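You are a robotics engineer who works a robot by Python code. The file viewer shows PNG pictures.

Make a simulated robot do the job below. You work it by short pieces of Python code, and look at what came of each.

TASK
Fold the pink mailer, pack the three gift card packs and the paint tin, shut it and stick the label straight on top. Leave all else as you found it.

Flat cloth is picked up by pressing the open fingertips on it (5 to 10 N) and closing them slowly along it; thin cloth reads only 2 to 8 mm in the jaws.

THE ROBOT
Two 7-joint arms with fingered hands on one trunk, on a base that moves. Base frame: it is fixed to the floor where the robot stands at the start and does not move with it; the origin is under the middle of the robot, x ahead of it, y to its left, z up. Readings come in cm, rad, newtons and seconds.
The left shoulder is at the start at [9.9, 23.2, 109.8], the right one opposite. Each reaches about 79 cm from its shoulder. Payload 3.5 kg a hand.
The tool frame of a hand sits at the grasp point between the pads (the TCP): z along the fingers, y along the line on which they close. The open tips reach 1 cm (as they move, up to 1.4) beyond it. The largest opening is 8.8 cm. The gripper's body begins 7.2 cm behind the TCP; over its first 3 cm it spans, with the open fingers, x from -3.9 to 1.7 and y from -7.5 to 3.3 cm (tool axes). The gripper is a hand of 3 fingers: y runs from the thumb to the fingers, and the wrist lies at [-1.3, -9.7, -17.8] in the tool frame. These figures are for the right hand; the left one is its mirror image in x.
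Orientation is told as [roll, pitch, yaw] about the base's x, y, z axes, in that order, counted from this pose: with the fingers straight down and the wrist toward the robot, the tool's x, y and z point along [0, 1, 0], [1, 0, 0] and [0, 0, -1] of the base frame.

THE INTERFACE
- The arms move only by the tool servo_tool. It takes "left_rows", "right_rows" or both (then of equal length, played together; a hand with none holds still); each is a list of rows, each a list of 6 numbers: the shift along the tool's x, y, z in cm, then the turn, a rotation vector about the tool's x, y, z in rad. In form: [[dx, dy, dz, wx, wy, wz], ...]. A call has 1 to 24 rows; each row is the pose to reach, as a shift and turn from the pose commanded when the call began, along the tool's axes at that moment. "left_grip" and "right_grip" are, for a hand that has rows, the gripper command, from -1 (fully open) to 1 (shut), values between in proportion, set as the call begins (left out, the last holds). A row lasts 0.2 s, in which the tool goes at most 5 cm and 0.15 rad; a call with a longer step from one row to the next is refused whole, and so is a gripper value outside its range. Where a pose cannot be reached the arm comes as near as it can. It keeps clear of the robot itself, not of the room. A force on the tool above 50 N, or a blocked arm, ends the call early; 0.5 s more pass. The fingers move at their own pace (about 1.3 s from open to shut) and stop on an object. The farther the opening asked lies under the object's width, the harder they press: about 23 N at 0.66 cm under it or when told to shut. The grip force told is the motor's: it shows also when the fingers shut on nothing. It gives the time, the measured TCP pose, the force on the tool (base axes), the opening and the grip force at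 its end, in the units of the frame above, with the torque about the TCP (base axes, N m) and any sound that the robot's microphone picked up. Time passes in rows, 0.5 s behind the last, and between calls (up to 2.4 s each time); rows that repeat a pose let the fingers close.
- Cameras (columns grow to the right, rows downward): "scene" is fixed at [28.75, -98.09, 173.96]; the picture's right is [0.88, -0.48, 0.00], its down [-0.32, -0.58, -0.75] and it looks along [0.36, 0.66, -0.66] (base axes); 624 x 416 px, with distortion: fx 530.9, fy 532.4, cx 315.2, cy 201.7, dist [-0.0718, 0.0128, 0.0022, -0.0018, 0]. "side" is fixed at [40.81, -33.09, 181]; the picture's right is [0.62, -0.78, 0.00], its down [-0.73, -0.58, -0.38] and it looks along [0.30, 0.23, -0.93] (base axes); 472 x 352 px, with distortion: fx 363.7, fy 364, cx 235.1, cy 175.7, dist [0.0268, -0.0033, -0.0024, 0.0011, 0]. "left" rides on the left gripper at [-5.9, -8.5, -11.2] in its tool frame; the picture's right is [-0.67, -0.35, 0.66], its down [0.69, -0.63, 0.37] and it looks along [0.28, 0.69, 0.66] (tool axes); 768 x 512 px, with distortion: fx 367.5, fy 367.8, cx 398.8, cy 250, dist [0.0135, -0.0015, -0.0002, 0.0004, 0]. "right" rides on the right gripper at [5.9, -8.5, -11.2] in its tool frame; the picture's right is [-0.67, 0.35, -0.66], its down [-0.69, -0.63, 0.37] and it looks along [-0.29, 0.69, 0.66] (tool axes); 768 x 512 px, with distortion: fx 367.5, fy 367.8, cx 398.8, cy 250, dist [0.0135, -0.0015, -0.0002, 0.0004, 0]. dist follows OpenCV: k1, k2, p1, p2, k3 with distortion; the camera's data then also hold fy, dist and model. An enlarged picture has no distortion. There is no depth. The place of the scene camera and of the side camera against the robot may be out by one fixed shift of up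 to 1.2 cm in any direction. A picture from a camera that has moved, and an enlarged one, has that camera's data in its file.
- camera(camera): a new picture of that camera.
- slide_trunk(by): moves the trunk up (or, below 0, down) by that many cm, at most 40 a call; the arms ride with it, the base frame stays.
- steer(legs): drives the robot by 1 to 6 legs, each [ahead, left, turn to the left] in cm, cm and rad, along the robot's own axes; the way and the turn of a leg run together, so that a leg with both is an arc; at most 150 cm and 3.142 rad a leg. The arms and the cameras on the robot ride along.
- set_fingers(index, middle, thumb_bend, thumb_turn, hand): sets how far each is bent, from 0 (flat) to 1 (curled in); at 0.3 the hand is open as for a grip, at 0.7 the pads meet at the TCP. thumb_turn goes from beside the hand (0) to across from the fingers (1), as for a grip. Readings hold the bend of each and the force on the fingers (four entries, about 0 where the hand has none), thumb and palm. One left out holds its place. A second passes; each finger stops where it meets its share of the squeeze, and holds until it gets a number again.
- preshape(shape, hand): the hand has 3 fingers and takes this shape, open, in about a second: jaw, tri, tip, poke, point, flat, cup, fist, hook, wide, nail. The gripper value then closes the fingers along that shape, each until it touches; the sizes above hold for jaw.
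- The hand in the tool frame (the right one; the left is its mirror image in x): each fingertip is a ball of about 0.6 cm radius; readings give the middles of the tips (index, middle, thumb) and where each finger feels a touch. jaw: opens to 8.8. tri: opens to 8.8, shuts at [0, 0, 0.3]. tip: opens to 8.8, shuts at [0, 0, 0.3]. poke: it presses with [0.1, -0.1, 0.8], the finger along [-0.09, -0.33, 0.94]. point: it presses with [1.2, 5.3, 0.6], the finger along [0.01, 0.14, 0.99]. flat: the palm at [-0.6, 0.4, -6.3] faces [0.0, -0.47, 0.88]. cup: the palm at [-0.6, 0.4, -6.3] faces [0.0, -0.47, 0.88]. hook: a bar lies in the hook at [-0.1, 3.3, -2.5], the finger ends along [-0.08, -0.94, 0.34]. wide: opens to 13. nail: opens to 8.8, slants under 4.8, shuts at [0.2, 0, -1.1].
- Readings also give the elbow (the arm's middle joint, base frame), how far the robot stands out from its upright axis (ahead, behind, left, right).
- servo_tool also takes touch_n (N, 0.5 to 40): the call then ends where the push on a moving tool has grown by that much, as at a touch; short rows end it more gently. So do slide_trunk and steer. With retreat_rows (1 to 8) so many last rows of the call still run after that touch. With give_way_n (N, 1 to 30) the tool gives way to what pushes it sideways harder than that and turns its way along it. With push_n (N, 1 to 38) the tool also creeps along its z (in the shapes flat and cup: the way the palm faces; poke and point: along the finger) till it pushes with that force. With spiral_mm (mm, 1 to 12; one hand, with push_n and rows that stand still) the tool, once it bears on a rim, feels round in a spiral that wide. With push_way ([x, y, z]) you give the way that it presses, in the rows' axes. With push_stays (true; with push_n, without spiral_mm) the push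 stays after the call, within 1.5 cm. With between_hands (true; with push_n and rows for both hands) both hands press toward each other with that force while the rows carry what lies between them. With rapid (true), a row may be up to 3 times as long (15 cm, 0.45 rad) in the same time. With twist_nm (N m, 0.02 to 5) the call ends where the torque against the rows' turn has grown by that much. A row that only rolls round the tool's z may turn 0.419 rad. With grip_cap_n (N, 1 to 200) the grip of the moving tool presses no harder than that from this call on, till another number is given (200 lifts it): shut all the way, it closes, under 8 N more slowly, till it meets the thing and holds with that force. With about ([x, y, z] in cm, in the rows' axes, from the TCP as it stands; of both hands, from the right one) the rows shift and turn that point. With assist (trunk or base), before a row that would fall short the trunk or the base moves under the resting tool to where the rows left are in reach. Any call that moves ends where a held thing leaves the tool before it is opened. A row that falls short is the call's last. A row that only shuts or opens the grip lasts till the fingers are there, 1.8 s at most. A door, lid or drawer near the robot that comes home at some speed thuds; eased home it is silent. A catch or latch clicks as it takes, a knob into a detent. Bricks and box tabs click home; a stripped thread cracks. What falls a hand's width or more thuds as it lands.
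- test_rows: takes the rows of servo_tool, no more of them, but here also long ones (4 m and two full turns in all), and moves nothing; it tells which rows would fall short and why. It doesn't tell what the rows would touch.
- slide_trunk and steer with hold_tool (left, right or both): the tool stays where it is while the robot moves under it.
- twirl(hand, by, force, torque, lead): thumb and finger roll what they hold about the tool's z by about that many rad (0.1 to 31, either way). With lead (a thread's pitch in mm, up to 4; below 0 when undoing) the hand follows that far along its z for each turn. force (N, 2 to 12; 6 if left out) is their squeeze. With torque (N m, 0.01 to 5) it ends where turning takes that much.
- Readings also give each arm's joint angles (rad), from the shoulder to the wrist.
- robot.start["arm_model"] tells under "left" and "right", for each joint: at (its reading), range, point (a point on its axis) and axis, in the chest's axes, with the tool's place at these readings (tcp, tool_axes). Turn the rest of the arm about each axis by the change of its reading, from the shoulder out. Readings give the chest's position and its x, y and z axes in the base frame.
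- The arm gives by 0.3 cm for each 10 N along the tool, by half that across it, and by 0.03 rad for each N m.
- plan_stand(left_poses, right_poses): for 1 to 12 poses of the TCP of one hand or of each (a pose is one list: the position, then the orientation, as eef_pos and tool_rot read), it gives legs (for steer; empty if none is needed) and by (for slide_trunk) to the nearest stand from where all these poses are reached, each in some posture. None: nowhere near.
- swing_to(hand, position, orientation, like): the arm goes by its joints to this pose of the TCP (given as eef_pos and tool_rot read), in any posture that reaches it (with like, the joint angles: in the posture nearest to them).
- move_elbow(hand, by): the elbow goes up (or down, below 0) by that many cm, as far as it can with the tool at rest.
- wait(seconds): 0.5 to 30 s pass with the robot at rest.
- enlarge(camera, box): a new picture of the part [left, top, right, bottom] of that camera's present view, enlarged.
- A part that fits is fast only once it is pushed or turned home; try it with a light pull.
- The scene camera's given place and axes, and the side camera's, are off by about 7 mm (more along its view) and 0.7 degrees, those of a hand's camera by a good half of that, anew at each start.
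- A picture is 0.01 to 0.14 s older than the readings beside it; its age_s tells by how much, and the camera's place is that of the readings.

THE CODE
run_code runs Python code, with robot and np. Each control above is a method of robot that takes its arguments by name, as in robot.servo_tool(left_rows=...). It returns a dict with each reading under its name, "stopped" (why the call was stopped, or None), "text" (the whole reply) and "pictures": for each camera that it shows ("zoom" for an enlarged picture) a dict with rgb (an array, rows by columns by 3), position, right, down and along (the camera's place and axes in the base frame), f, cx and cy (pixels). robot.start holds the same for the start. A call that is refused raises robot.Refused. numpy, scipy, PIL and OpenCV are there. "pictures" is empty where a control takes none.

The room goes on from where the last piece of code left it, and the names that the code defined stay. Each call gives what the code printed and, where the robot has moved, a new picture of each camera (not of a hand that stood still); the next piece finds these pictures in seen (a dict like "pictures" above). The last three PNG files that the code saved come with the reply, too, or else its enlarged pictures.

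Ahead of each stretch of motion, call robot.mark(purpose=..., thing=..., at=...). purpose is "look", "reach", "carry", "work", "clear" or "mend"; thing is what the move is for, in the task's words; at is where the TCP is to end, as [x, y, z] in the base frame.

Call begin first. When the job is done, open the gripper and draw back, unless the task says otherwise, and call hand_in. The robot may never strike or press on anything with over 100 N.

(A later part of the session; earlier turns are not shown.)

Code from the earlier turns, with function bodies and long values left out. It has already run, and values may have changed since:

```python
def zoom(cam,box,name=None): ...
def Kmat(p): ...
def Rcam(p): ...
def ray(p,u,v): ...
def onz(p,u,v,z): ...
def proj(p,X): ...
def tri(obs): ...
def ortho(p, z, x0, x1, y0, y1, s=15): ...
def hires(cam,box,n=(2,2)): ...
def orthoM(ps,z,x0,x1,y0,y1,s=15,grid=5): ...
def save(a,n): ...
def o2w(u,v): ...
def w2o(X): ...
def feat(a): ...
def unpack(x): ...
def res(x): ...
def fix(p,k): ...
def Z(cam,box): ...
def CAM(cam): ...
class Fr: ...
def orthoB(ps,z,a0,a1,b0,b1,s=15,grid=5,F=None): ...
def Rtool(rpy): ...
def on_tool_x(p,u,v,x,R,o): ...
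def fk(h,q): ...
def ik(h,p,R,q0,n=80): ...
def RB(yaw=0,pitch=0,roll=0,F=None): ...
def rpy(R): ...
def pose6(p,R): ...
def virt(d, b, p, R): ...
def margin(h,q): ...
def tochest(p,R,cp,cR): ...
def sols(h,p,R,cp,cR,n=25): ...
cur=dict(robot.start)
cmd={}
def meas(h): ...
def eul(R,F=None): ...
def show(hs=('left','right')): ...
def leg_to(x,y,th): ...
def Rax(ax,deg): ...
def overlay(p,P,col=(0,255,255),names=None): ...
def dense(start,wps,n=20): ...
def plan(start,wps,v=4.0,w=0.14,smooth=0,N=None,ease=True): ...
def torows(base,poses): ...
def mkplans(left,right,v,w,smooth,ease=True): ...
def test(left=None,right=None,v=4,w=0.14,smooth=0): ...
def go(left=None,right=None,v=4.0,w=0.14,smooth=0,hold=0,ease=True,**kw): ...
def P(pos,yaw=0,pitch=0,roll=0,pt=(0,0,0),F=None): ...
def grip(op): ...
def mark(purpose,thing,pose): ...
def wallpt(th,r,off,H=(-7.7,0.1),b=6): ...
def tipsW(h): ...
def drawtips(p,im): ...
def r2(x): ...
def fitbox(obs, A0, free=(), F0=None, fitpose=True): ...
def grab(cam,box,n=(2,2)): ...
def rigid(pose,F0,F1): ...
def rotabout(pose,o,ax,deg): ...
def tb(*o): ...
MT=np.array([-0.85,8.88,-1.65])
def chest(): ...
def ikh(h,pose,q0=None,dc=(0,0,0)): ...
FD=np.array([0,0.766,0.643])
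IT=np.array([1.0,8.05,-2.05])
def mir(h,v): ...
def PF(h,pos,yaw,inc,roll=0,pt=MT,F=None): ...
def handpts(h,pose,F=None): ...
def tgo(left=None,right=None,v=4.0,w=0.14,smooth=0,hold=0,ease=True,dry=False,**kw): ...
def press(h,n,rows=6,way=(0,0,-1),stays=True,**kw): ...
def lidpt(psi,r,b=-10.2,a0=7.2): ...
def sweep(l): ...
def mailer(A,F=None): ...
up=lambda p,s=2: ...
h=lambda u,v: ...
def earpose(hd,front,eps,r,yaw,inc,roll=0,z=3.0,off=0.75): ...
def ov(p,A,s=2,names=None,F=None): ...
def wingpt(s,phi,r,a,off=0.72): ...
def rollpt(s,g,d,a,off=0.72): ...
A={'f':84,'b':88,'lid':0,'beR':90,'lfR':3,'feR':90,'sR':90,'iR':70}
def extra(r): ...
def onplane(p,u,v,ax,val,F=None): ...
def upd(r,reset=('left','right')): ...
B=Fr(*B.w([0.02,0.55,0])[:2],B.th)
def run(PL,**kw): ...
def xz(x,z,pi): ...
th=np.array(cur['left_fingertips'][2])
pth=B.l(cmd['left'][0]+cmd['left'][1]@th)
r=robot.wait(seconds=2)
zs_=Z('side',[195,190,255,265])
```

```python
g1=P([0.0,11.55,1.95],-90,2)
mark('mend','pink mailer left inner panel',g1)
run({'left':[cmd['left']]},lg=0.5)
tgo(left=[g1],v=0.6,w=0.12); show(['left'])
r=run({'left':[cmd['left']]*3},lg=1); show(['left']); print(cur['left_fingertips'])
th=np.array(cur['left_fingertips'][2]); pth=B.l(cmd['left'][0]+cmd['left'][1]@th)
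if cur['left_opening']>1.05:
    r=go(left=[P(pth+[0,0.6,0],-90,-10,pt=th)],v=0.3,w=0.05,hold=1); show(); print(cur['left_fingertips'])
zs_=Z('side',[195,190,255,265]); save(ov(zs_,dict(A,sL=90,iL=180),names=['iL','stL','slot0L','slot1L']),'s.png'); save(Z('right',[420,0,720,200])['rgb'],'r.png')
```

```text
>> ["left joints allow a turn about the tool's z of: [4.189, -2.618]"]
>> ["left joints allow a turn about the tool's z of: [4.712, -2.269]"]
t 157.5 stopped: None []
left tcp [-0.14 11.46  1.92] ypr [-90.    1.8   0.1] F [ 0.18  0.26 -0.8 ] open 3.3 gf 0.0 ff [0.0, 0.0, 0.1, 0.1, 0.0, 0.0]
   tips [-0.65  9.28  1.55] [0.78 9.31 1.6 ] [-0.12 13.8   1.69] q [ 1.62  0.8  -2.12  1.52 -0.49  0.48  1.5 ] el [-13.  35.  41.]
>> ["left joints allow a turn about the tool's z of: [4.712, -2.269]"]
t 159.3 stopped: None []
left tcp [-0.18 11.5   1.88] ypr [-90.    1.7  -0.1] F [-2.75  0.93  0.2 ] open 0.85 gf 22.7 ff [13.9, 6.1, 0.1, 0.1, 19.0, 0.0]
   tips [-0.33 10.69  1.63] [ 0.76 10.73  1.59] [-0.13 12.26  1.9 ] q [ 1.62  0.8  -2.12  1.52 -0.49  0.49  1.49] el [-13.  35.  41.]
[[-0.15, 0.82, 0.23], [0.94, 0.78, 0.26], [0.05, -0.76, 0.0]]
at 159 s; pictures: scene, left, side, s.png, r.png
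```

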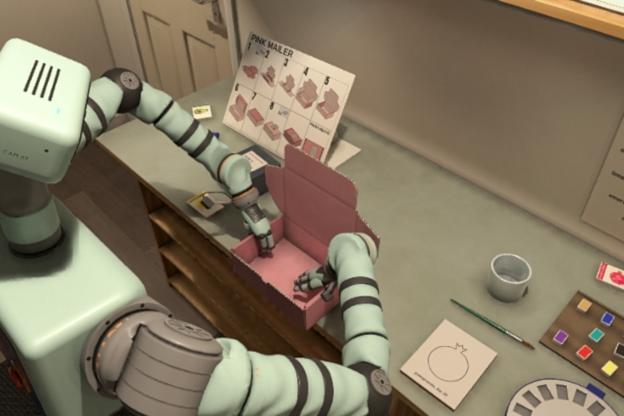

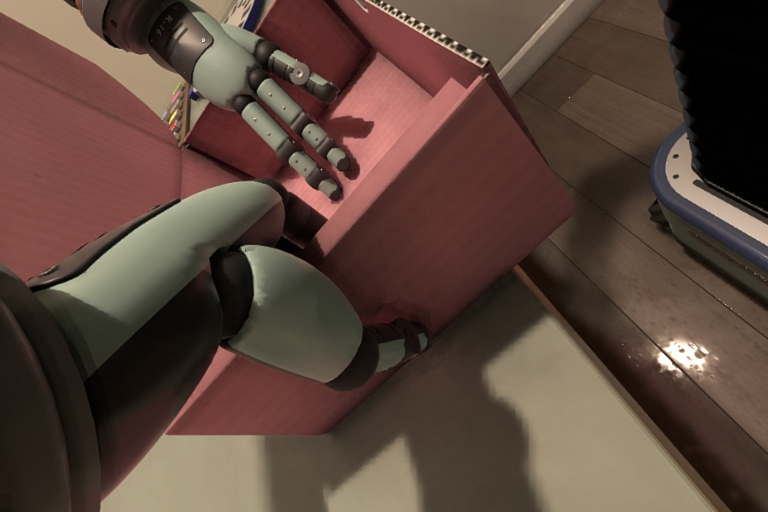

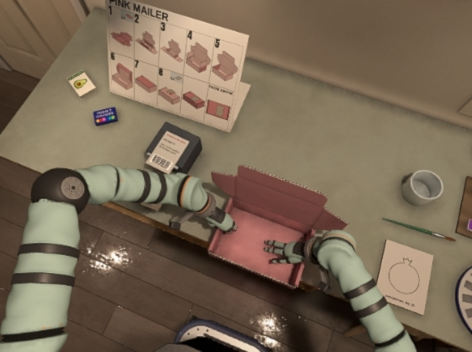

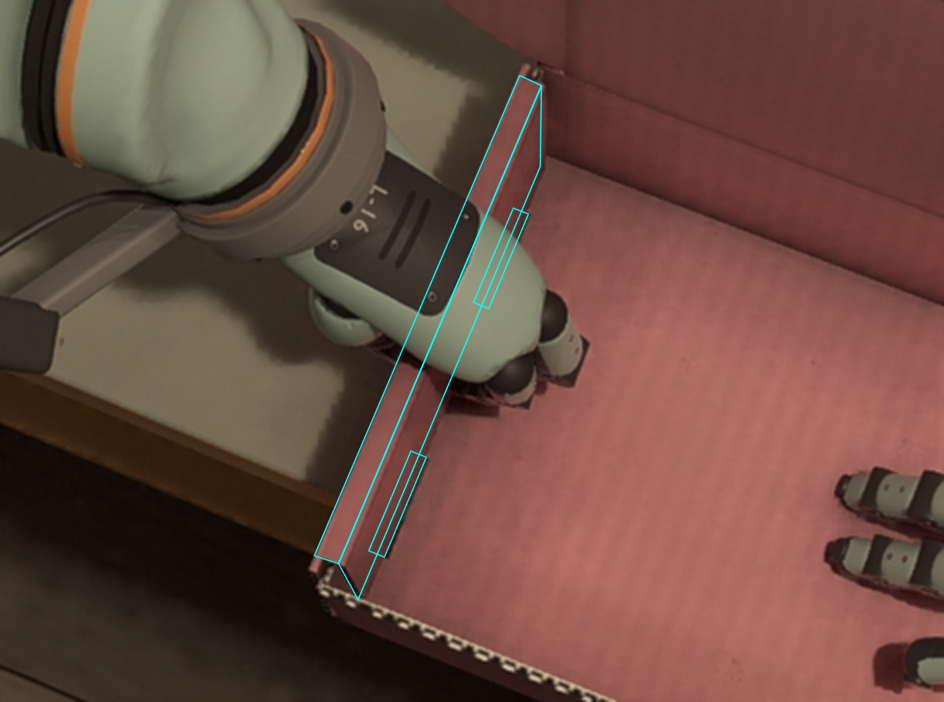

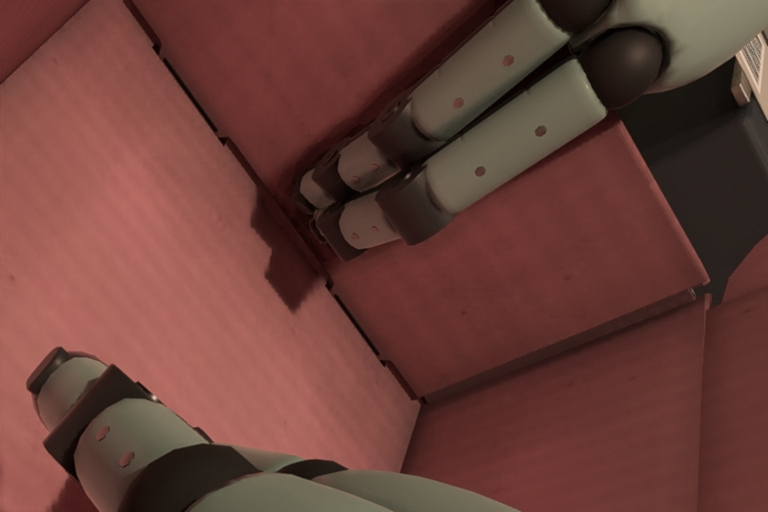

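```python
r=run({'left':[cmd['left']]*2},lg=0.55); show(['left']); print(cur['left_fingertips'])
zs_=Z('side',[195,190,255,265]); save(ov(zs_,dict(A,sL=90,iL=180),names=['iL','stL']),'s.png'); save(Z('right',[420,0,720,200])['rgb'],'r.png')
```

```text
>> ["left joints allow a turn about the tool's z of: [4.712, -2.269]", 'heard: click, click']
t 161.9 stopped: None [('heard', 'click, click')]
left tcp [-0.11 11.54  2.13] ypr [-90.    1.7   0. ] F [-0.19  1.1  -0.2 ] open 2.78 gf 0.1 ff [0.1, 0.0, 0.1, 0.0, 0.0, 0.1]
   tips [-0.62  9.53  1.78] [0.79 9.51 1.71] [-0.15 13.67  1.81] q [ 1.62  0.8  -2.12  1.52 -0.49  0.49  1.49] el [-13.  35.  41.]
[[-0.51, 2.01, 0.29], [0.9, 2.04, 0.36], [-0.04, -2.12, 0.38]]
at 162 s; pictures: scene, left, side, s.png, r.png
```

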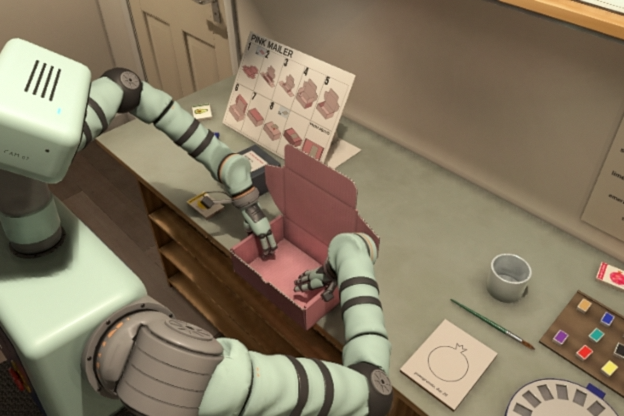

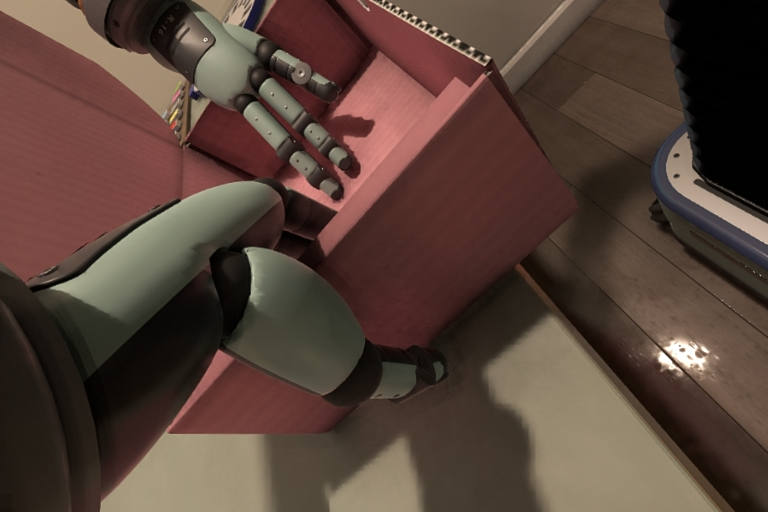

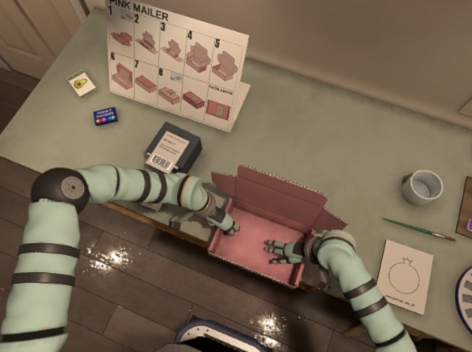

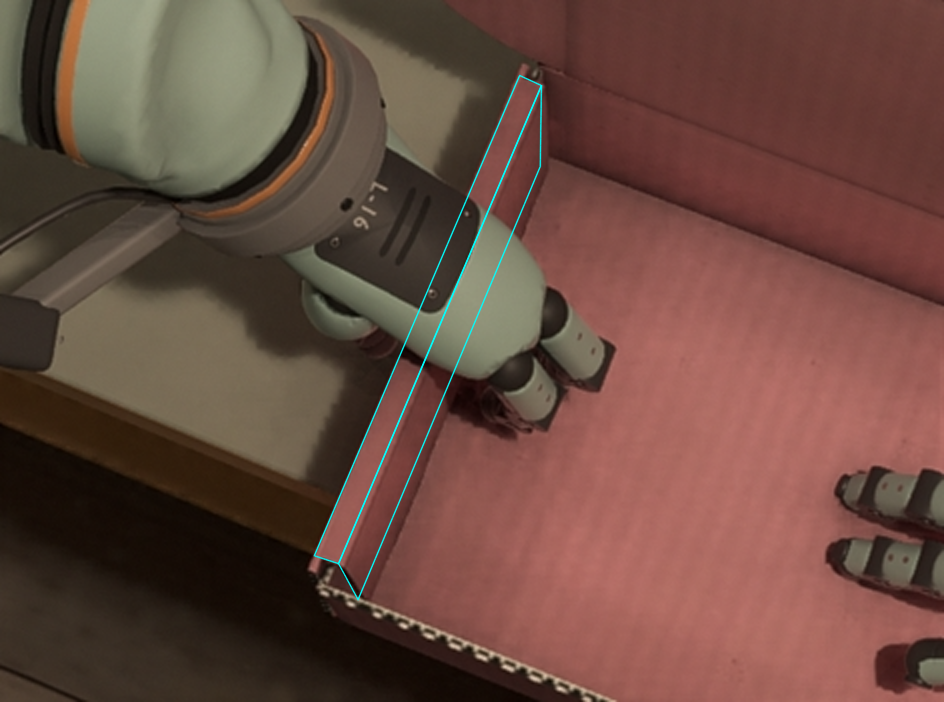

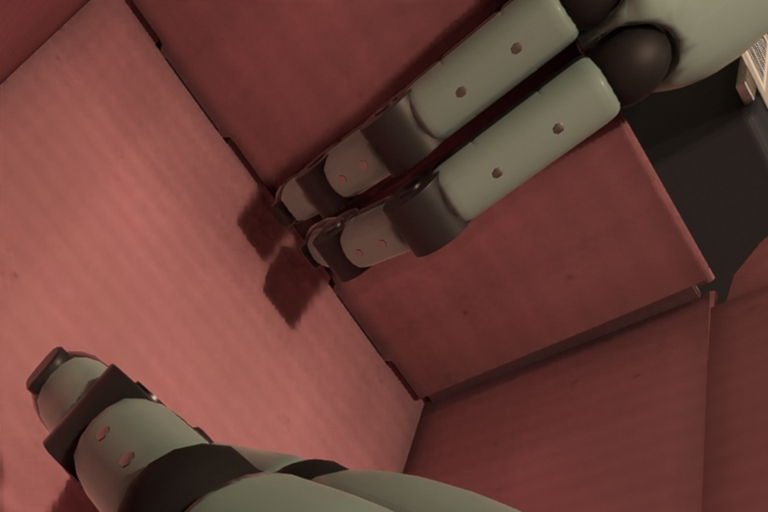

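```python
def flappose(hd,eps,r,yaw,inc,roll=0,z=14.3,off=0.75,lean=1.1):
    s=1 if hd=='left' else -1; e=np.radians(eps)
    H=np.array([7.9-lean*np.cos(e)*min(1,eps/25),s*10.8,z]); er=np.array([-np.sin(e),s*np.cos(e),0]); n=np.array([np.cos(e),s*np.sin(e),0])
    R=RB(yaw,inc-40,0)@Rax(FD,roll if hd=='right' else -roll)
    tips=[mir(hd,IT),mir(hd,MT)]; tb_=[B.R.T@R@t for t in tips]
    k=int(np.argmin([t@n for t in tb_])); X=H+r*er+off*n
    return (B.w(X)-R@tips[k],R)
f0=PF('left',[7,21.5,14.8],-84,24,0); f1=PF('left',[11.6,20,14.4],-83,22,0); f2=PF('left',[11.0,16.0,14.1],-84,22,0)
fa=[flappose('left',e,r,yaw,22) for e,r,yaw in ((0,5.1,-86),(20,5.2,-88),(45,4.7,-90),(70,4.6,-90),(95,4.7,-90),(112,4.8,-90),(128,4.8,-90))]
for x in [f0,f1,f2]+fa: print(handpts('left',x))
print(tgo(left=[P([0,11.5,9.5],-90,0),f0,f1,f2]+fa,dry=True))
```

```text
i[ 5.  27.4 11. ] m[ 6.4 27.5 11. ] th[ 5.1 31.4  9.8] mcp[ 5.4 29.  17.9] fl[ 5.8 37.1 20.6] wr[ 5.1 43.7 25.2] cam[-1.8 40.7 19.8]
i[ 9.5 25.7 10.4] m[10.9 25.8 10.4] th[ 9.5 29.7  9.1] mcp[ 9.8 27.6 17.2] fl[10.1 35.8 19.6] wr[ 9.3 42.5 24. ] cam[ 2.4 39.2 18.7]
i[ 9.  21.8 10.1] m[10.4 21.9 10.1] th[ 9.1 25.7  8.8] mcp[ 9.3 23.6 16.9] fl[ 9.8 31.8 19.3] wr[ 9.1 38.6 23.7] cam[ 2.2 35.4 18.4]
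i[ 8.8 20.9 10.2] m[10.2 21.  10.2] th[ 9.  24.9  8.8] mcp[ 9.2 22.8 17. ] fl[ 9.9 31.  19.4] wr[ 9.4 37.8 23.8] cam[ 2.4 34.8 18.5]
i[ 6.3 21.  10.2] m[ 7.7 21.  10.2] th[ 6.6 24.9  8.8] mcp[ 6.8 22.8 17. ] fl[ 7.8 31.  19.4] wr[ 7.5 37.8 23.8] cam[ 0.4 35.1 18.5]
i[ 4.8 19.7 10.2] m[ 6.2 19.6 10.2] th[ 5.3 23.6  8.8] mcp[ 5.3 21.5 17. ] fl[ 6.6 29.6 19.4] wr[ 6.6 36.4 23.8] cam[-0.6 33.9 18.5]
i[ 2.1 19.  10.3] m[ 3.5 19.  10.3] th[ 2.6 22.9  9. ] mcp[ 2.6 20.8 17.1] fl[ 3.9 28.9 19.5] wr[ 3.9 35.7 23.9] cam[-3.3 33.3 18.6]
i[ 1.9 17.1 10.3] m[ 3.3 17.  10.3] th[ 2.4 21.   9. ] mcp[ 2.4 18.9 17.1] fl[ 3.7 27.  19.5] wr[ 3.7 33.8 23.9] cam[-3.5 31.3 18.6]
i[ 2.2 15.6 10.3] m[ 3.6 15.6 10.3] th[ 2.7 19.5  9. ] mcp[ 2.7 17.4 17.1] fl[ 4.  25.6 19.5] wr[ 4.  32.4 23.9] cam[-3.2 29.9 18.6]
i[ 3.  14.4 10.3] m[ 4.4 14.3 10.3] th[ 3.4 18.3  9. ] mcp[ 3.5 16.2 17.1] fl[ 4.8 24.3 19.5] wr[ 4.8 31.1 23.9] cam[-2.4 28.6 18.6]
14 rows; every row is in reach
True
at 162 s; pictures: scene, side
```

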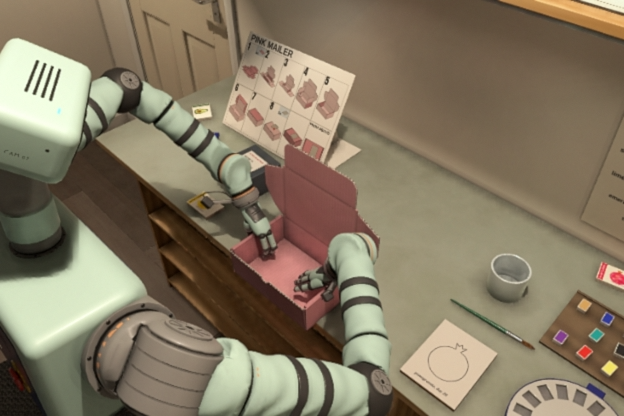

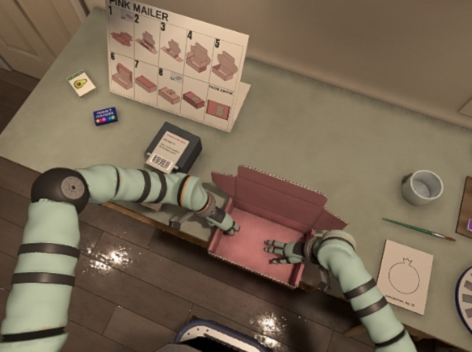

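```python
import inspect
show()
print(A)
print(len(fa), f0, f1, f2)
```

```text
t 161.9 stopped: None [('heard', 'click, click')]
left tcp [-0.11 11.54  2.13] ypr [-90.    1.7   0. ] F [-0.19  1.1  -0.2 ] open 2.78 gf 0.1 ff [0.1, 0.0, 0.1, 0.0, 0.0, 0.1]
   tips [-0.62  9.53  1.78] [0.79 9.51 1.71] [-0.15 13.67  1.81] q [ 1.62  0.8  -2.12  1.52 -0.49  0.49  1.49] el [-13.  35.  41.]
right tcp [ -0.11 -10.18   0.75] ypr [87.8 11.5 -0.2] F [-0.19  0.06 12.7 ] open 0.0 gf 0.1 ff [0.0, 12.4, 0.0, 0.0, 0.1, 0.0]
   tips [-0.84 -1.75  1.17] [ 1.12 -1.2   0.53] [-3.35 -4.67  3.6 ] q [ 0.81  0.59 -0.81  1.53  1.63 -1.51 -0.27] el [-20. -36.  21.]
{'f': 88, 'b': 88, 'lid': 0, 'beR': 90, 'lfR': 3, 'feR': 90, 'sR': 90, 'iR': 180, 'beL': 92, 'feL': 90}
7 (array([57.05,  3.58, 90.77]), array([[ 0.92,  0.37,  0.11],
       [ 0.38, -0.89, -0.25],
       [-0.  ,  0.28, -0.96]])) (array([61.82,  3.26, 90.09]), array([[ 0.92,  0.38,  0.12],
       [ 0.4 , -0.87, -0.28],
       [-0.  ,  0.31, -0.95]])) (array([62.51, -0.68, 89.79]), array([[ 0.92,  0.37,  0.12],
       [ 0.38, -0.88, -0.29],
       [ 0.  ,  0.31, -0.95]]))
at 162 s; pictures: none, as the robot has not moved
```

```python
A.update(sL=90,iL=180)
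ps=CAM('side'); pc=CAM('scene')
save(ov(ps,A,3),'a.png'); save(ov(pc,A,2),'b.png')
for n,q in [('f0',f0),('f1',f1),('f2',f2)]+[('fa%d'%i,q) for i,q in enumerate(fa)]:
    print(n,B.l(q[0]).round(1),eul(q[1]).round(0),B.l(q[0]+q[1]@mir('left',MT)).round(1),B.l(q[0]+q[1]@mir('left',IT)).round(1))
```

```text
f0 [ 5.3 29.4 10.8] [-84. -16.  -0.] [ 7.  21.5 14.8] [ 5.1 22.2 15. ]
f1 [ 9.8 27.8 10.1] [-83. -18.  -0.] [11.6 20.  14.4] [ 9.7 20.7 14.5]
f2 [ 9.3 23.8  9.8] [-84. -18.   0.] [11.  16.  14.1] [ 9.1 16.7 14.2]
fa0 [ 9.2 23.   9.9] [-86. -18.  -0.] [10.6 15.1 14.2] [ 8.7 15.9 14.3]
fa1 [ 6.8 23.   9.9] [-88. -18.   0.] [ 7.9 15.1 14.2] [ 6.  15.9 14.3]
fa2 [ 5.3 21.7  9.9] [-90. -18.  -0.] [ 6.2 13.7 14.2] [ 4.3 14.7 14.3]
fa3 [ 2.6 21.  10. ] [-90. -18.  -0.] [ 3.5 13.1 14.3] [ 1.6 14.  14.4]
fa4 [ 2.4 19.1 10. ] [-90. -18.  -0.] [ 3.2 11.1 14.3] [ 1.4 12.1 14.4]
fa5 [ 2.7 17.6 10. ] [-90. -18.  -0.] [ 3.6  9.7 14.3] [ 1.7 10.6 14.4]
fa6 [ 3.5 16.4 10. ] [-90. -18.  -0.] [ 4.3  8.4 14.3] [ 2.5  9.3 14.4]
at 162 s; pictures: a.png, b.png
```

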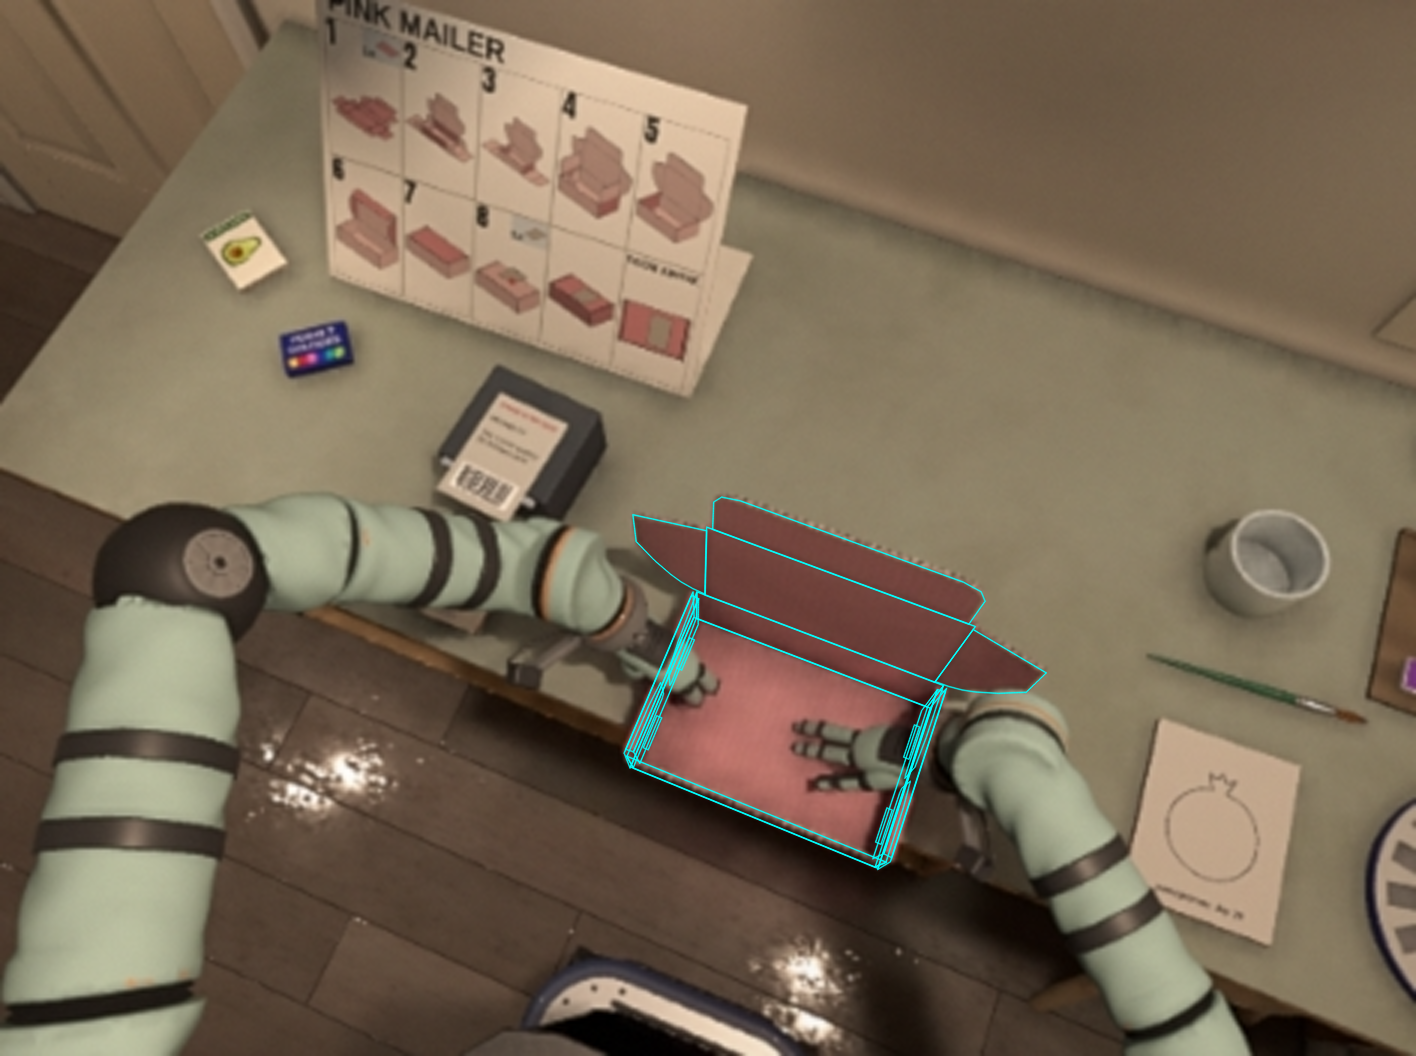

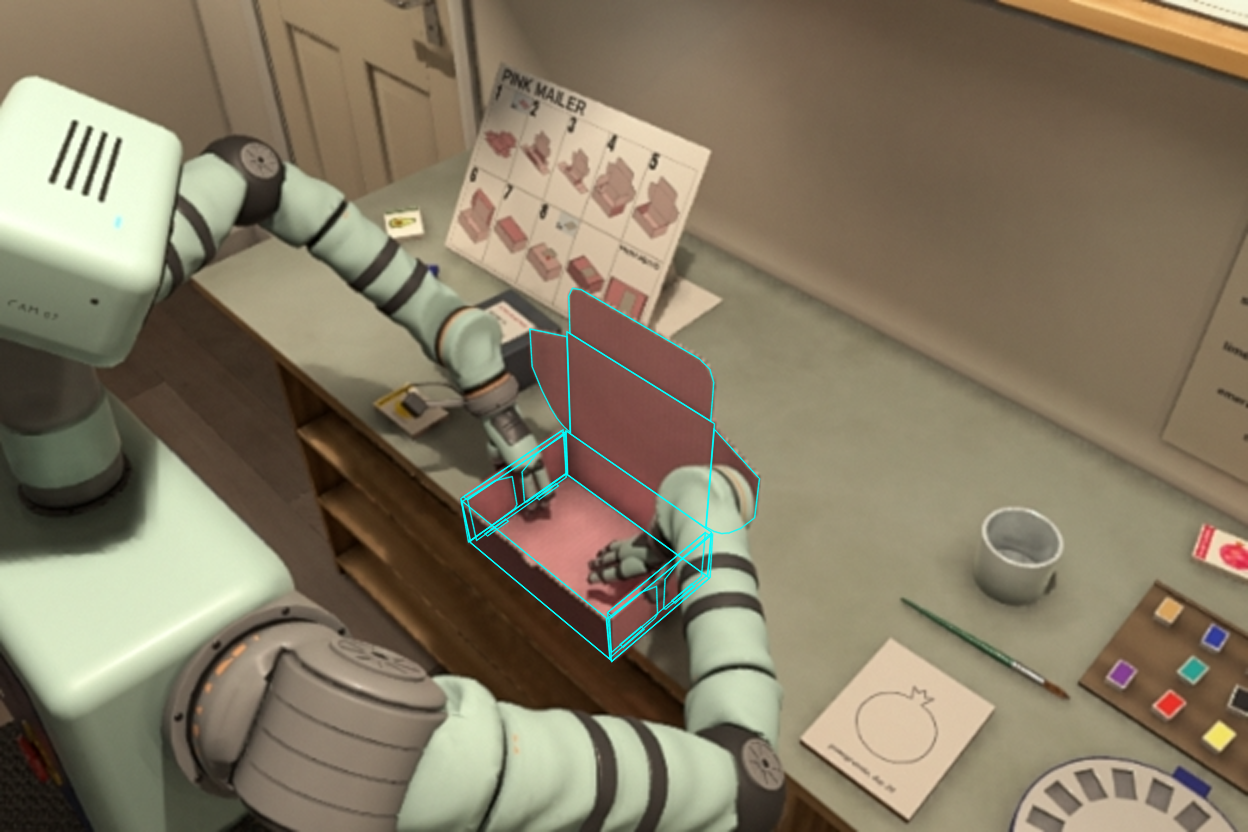

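```python
mark('reach','left lid flap of the pink mailer',f2)
ok=tgo(left=[P([0,11.5,9.5],-90,0),f0],v=4.0,smooth=2)
if ok:
    r=robot.preshape(shape='flat',hand='left'); upd(r,reset=())
    ok=tgo(left=[f1,f2],v=3.0,smooth=1)
show()
ps=CAM('side'); save(ov(ps,A,3),'a.png')
```

```text
>> ["left joints allow a turn about the tool's z of: [6.283, -3.665]"]
>> ["left joints allow a turn about the tool's z of: [0.524, -3.665]"]
t 166.8 stopped: None []
left tcp [ 9.15 23.76  9.91] ypr [-84.1 -17.8   0. ] F [ 0.05  0.51 -0.1 ] open 0.01 gf 0.1 ff [0.1, 0.1, 0.1, 0.0, 0.1, 0.0]
   tips [ 8.86 16.7  14.35] [10.95 15.98 14.18] [ 5.88 20.14 15.16] q [ 1.41  0.97 -1.81  0.98 -0.41  1.25  0.9 ] el [-16.  40.  37.]
right tcp [ -0.1  -10.24   0.78] ypr [88.  11.7 -0.2] F [-0.55 -0.46 12.7 ] open 0.0 gf 0.1 ff [0.0, 12.8, 0.0, 0.0, 0.0, 0.0]
   tips [-0.85 -1.8   1.16] [ 1.1  -1.26  0.52] [-3.35 -4.72  3.61] q [ 0.81  0.59 -0.81  1.53  1.63 -1.51 -0.27] el [-20. -36.  21.]
at 167 s; pictures: scene, left, side, a.png
```

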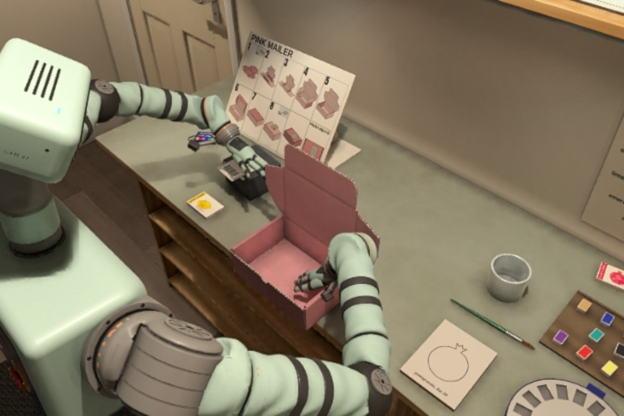

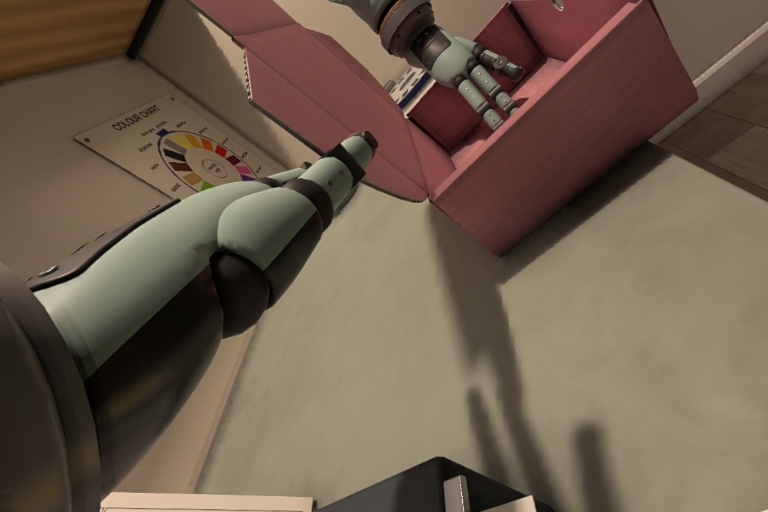

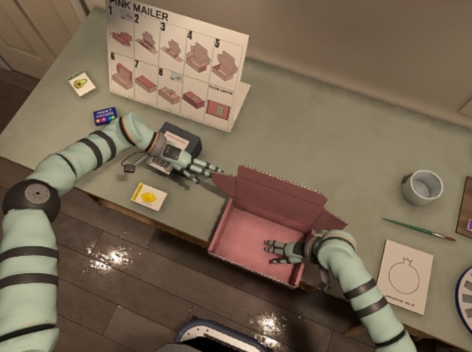

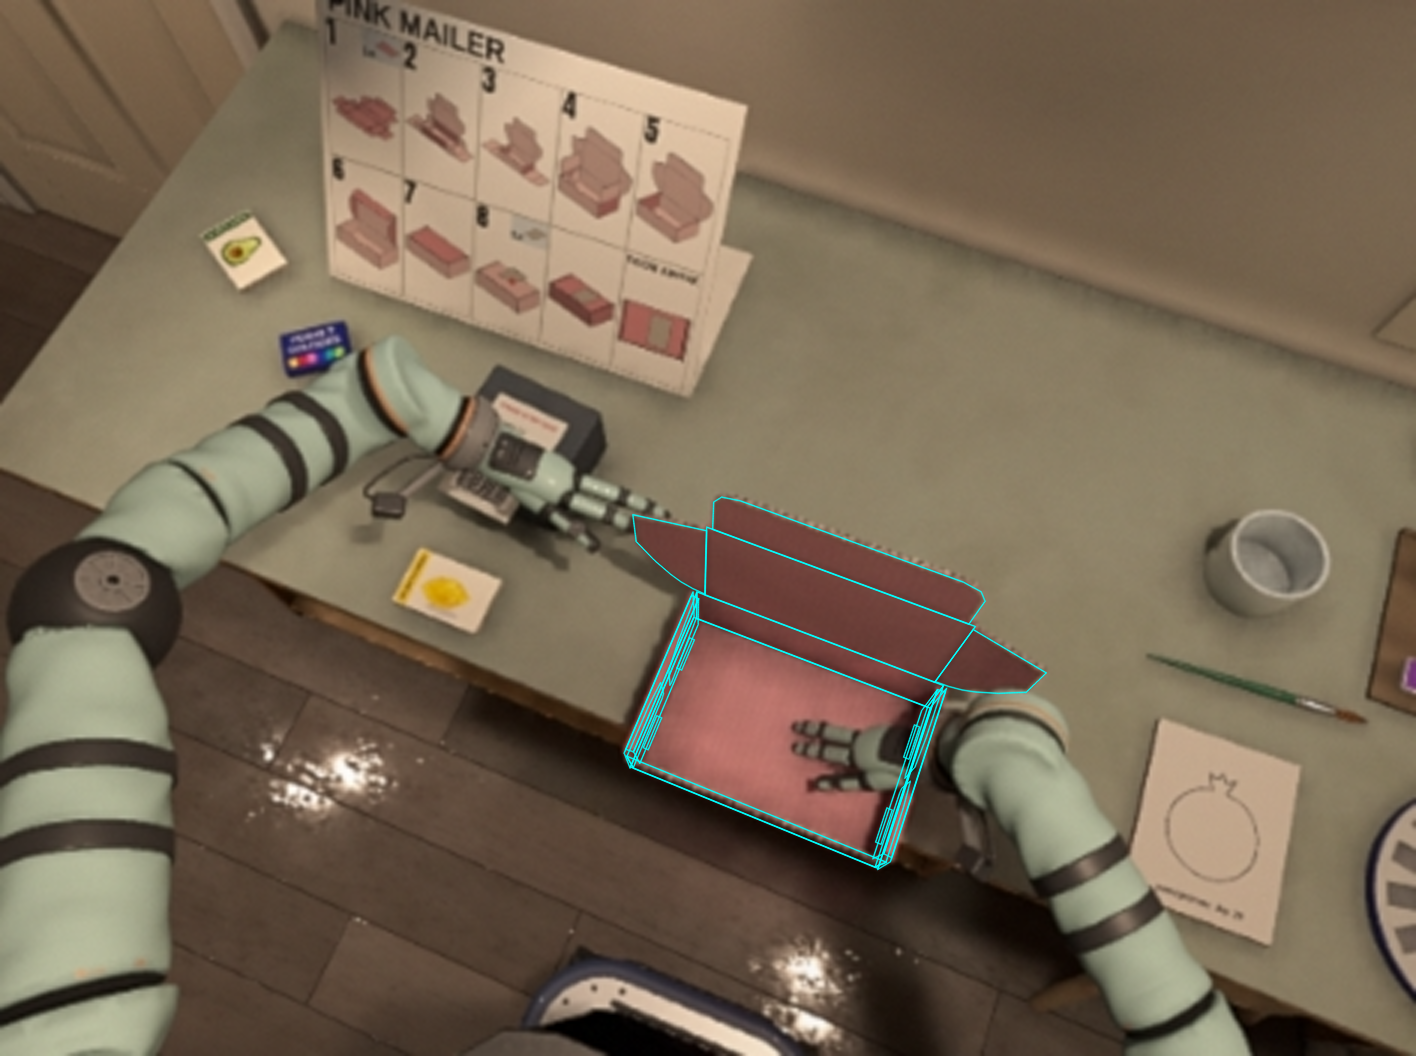

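```python
mark('work','left lid flap of the pink mailer',fa[-1])
ok=tgo(left=fa[:5],v=1.1,smooth=1)
show()
ps=CAM('side'); A2=dict(A,lfL=92); save(ov(ps,A2,3,names=['lid','t','lfL','lfR','b','f']),'a.png')
```

```text
>> ["left joints allow a turn about the tool's z of: [6.283, -3.665]"]
t 169.3 stopped: None []
left tcp [ 2.44 19.27 10.13] ypr [-89.3 -18.9  -0.1] F [1.27 7.76 0.9 ] open 0.01 gf 0.0 ff [0.0, 6.4, 0.1, 0.1, 0.1, 0.0]
   tips [ 1.37 12.2  14.69] [ 3.63 11.47 14.29] [-0.96 16.01 15.53] q [ 1.45  1.11 -1.85  1.41 -0.36  0.99  0.96] el [-19.  43.  40.]
right tcp [ -0.36 -10.19   0.99] ypr [88.4 11.3 -0.1] F [-4.76 -3.38 13.6 ] open 0.0 gf 0.0 ff [0.1, 13.9, 0.1, 0.0, 0.1, 0.0]
   tips [-1.17 -1.76  1.43] [ 0.68 -1.52  0.71] [-3.64 -4.72  3.86] q [ 0.81  0.6  -0.81  1.53  1.64 -1.52 -0.28] el [-20. -36.  21.]
at 169 s; pictures: scene, left, side, a.png
```

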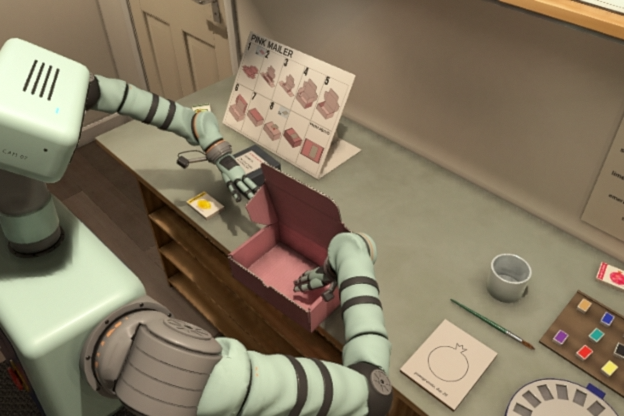

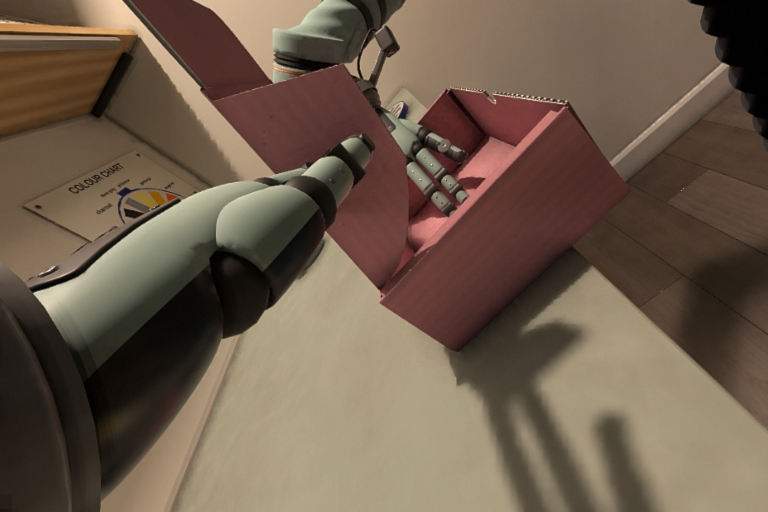

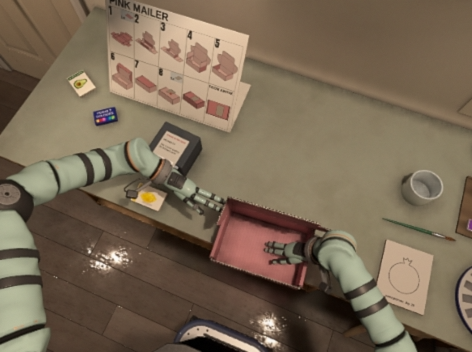

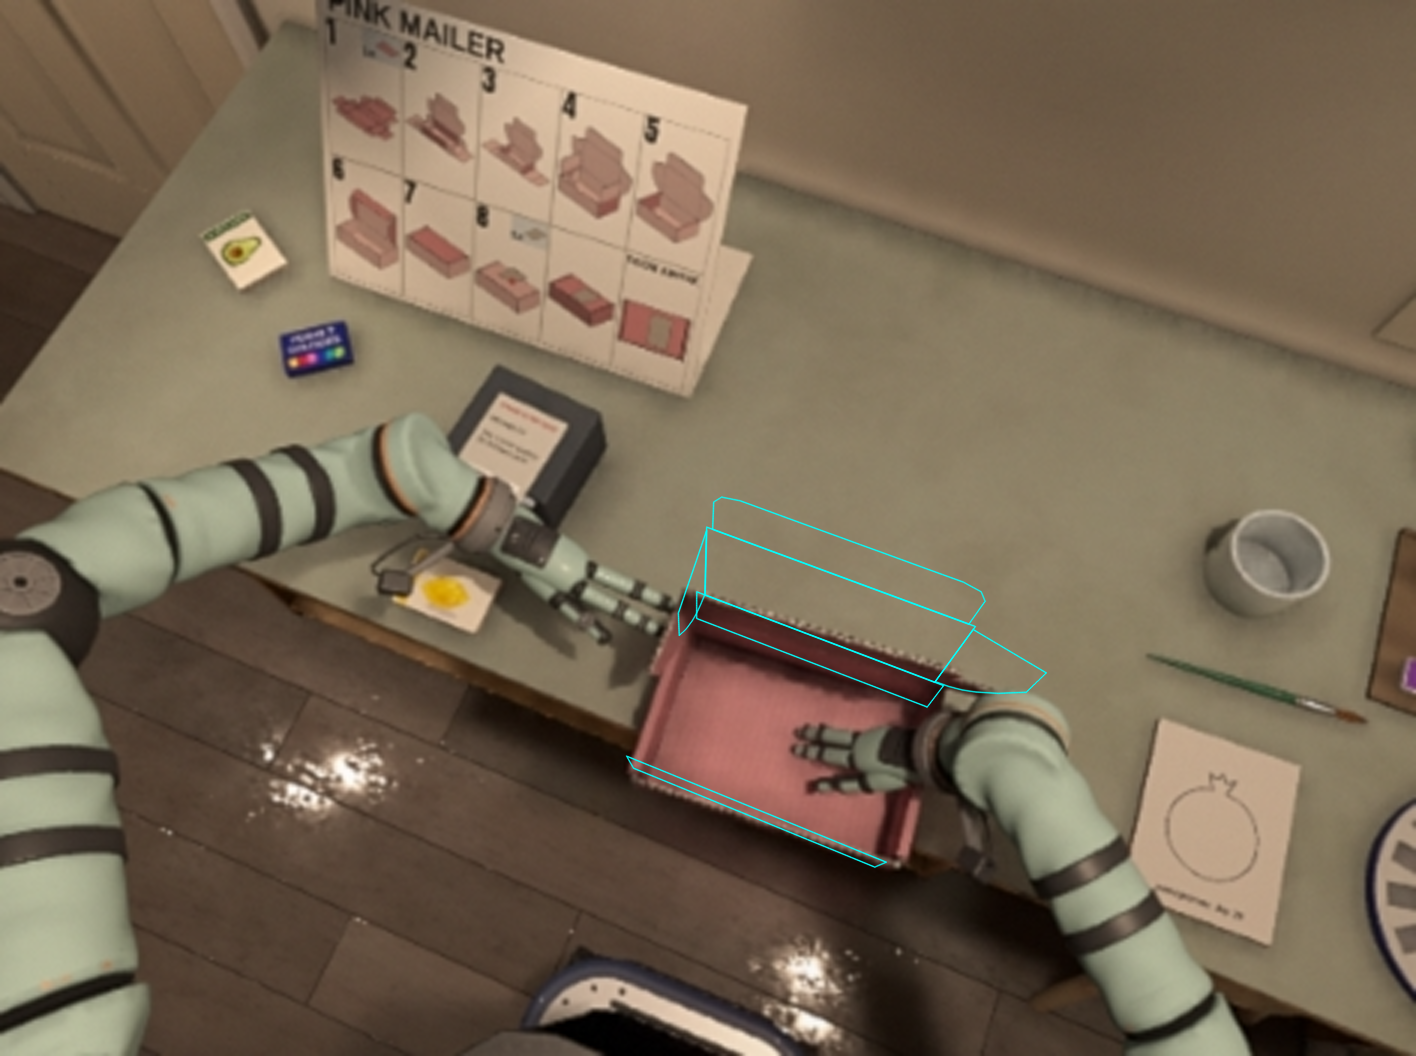

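```python
z1=Z('scene',[215,150,375,340]); z2=Z('side',[195,180,335,300]); pl=CAM('left')
save(z1['rgb'],'a.png'); save(z2['rgb'],'b.png'); save(up(pl,2)[:800,200:1400],'c.png')
print(z1['rgb'].shape,z2['rgb'].shape)
print(cur.get('left_touch'))
```

```text
(414, 624, 3) (351, 472, 3)
[None, [0.8, 9.46, -1.29], None]
at 169 s; pictures: a.png, b.png, c.png
```

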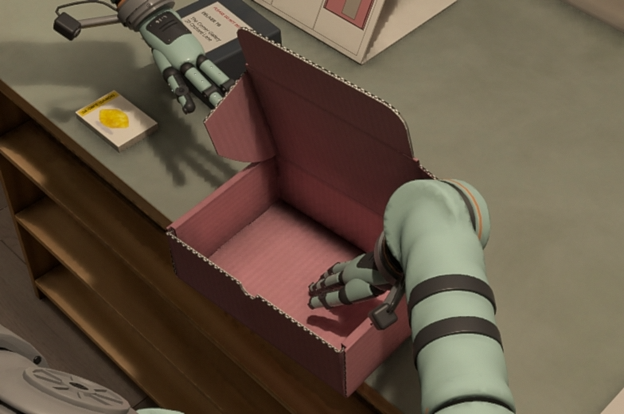

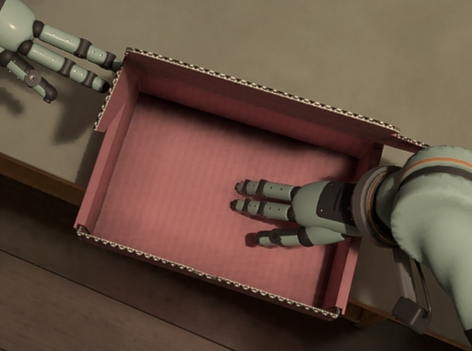

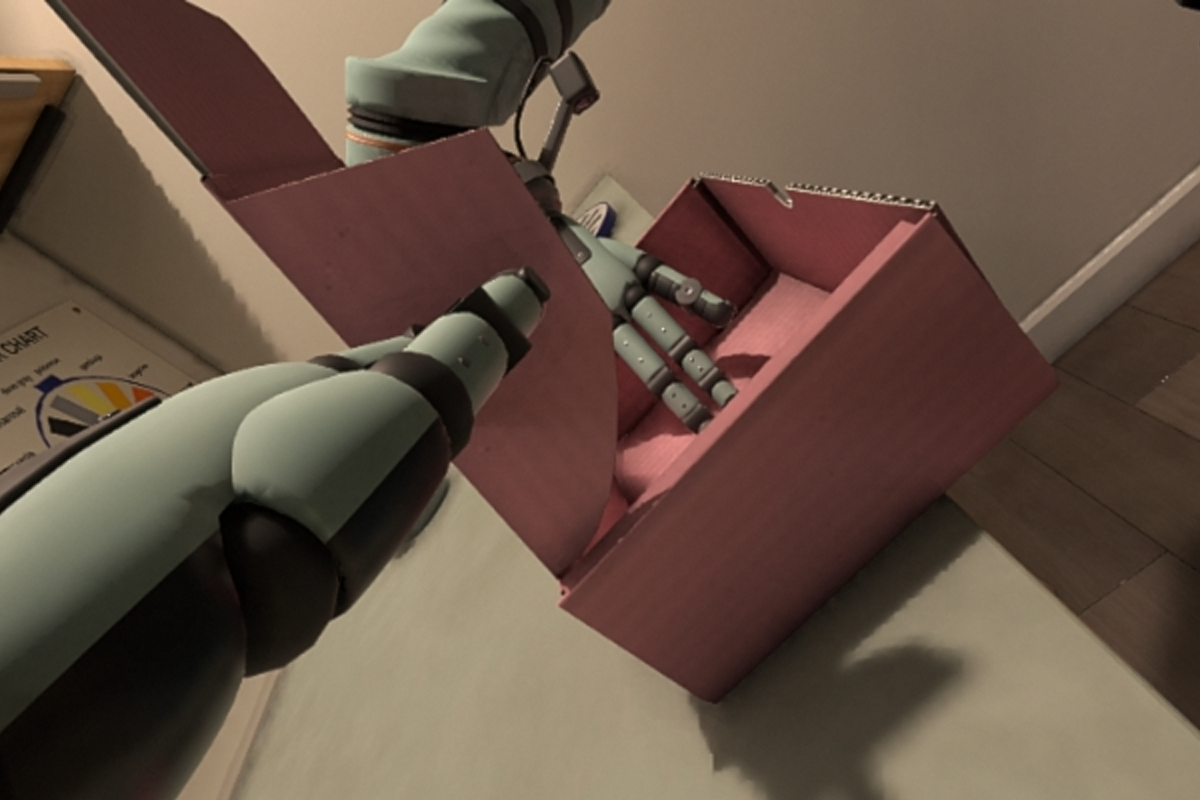

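```python
obs=[(z1,(167,233),'f',2),(z1,(343,348),'f',3),(z1,(238,30),'t',(1,2)),(z1,(300,62),'t',(4,5)),(z1,(380,103),'t',(4,5)),(z1,(243,72),'lid',2),(z1,(205,122),'lfL',6),(z1,(221,157),'lfL',5),
     (z2,(78,231),'f',2),(z2,(338,316),'f',3),(z2,(200,71),'t',(4,5)),(z2,(350,116),'t',(4,5)),(z2,(97,127),'lfL',6),
     (pl,((485+200)/2,130/2),'lfL',6),(pl,((560+200)/2,603/2),'sL',2),(pl,((715+200)/2,703/2),'sL',1),(pl,((1057+200)/2,378/2),'sL',0),(pl,((932+200)/2,207/2),'f',2),(pl,((205+200)/2,180/2),'lid',2)]
F,A2=fitbox(obs,dict(A,lfL=85,lid=15),free=('lid','lfL','t'))
print(B.l(F.o),np.degrees(F.th-B.th))
save(ov(z1,A2,2,F=F),'a.png'); save(ov(z2,A2,2,F=F),'b.png'); save(ov(pl,A2,2,F=F),'c.png')
```

```text
pose in T [4.05 0.47] 4.8 {'lid': 17.0, 'lfL': 81.4, 't': -1.1} rms 0.143
[-0.6  -0.81  0.  ] 4.282864663792858
at 169 s; pictures: a.png, b.png, c.png
```

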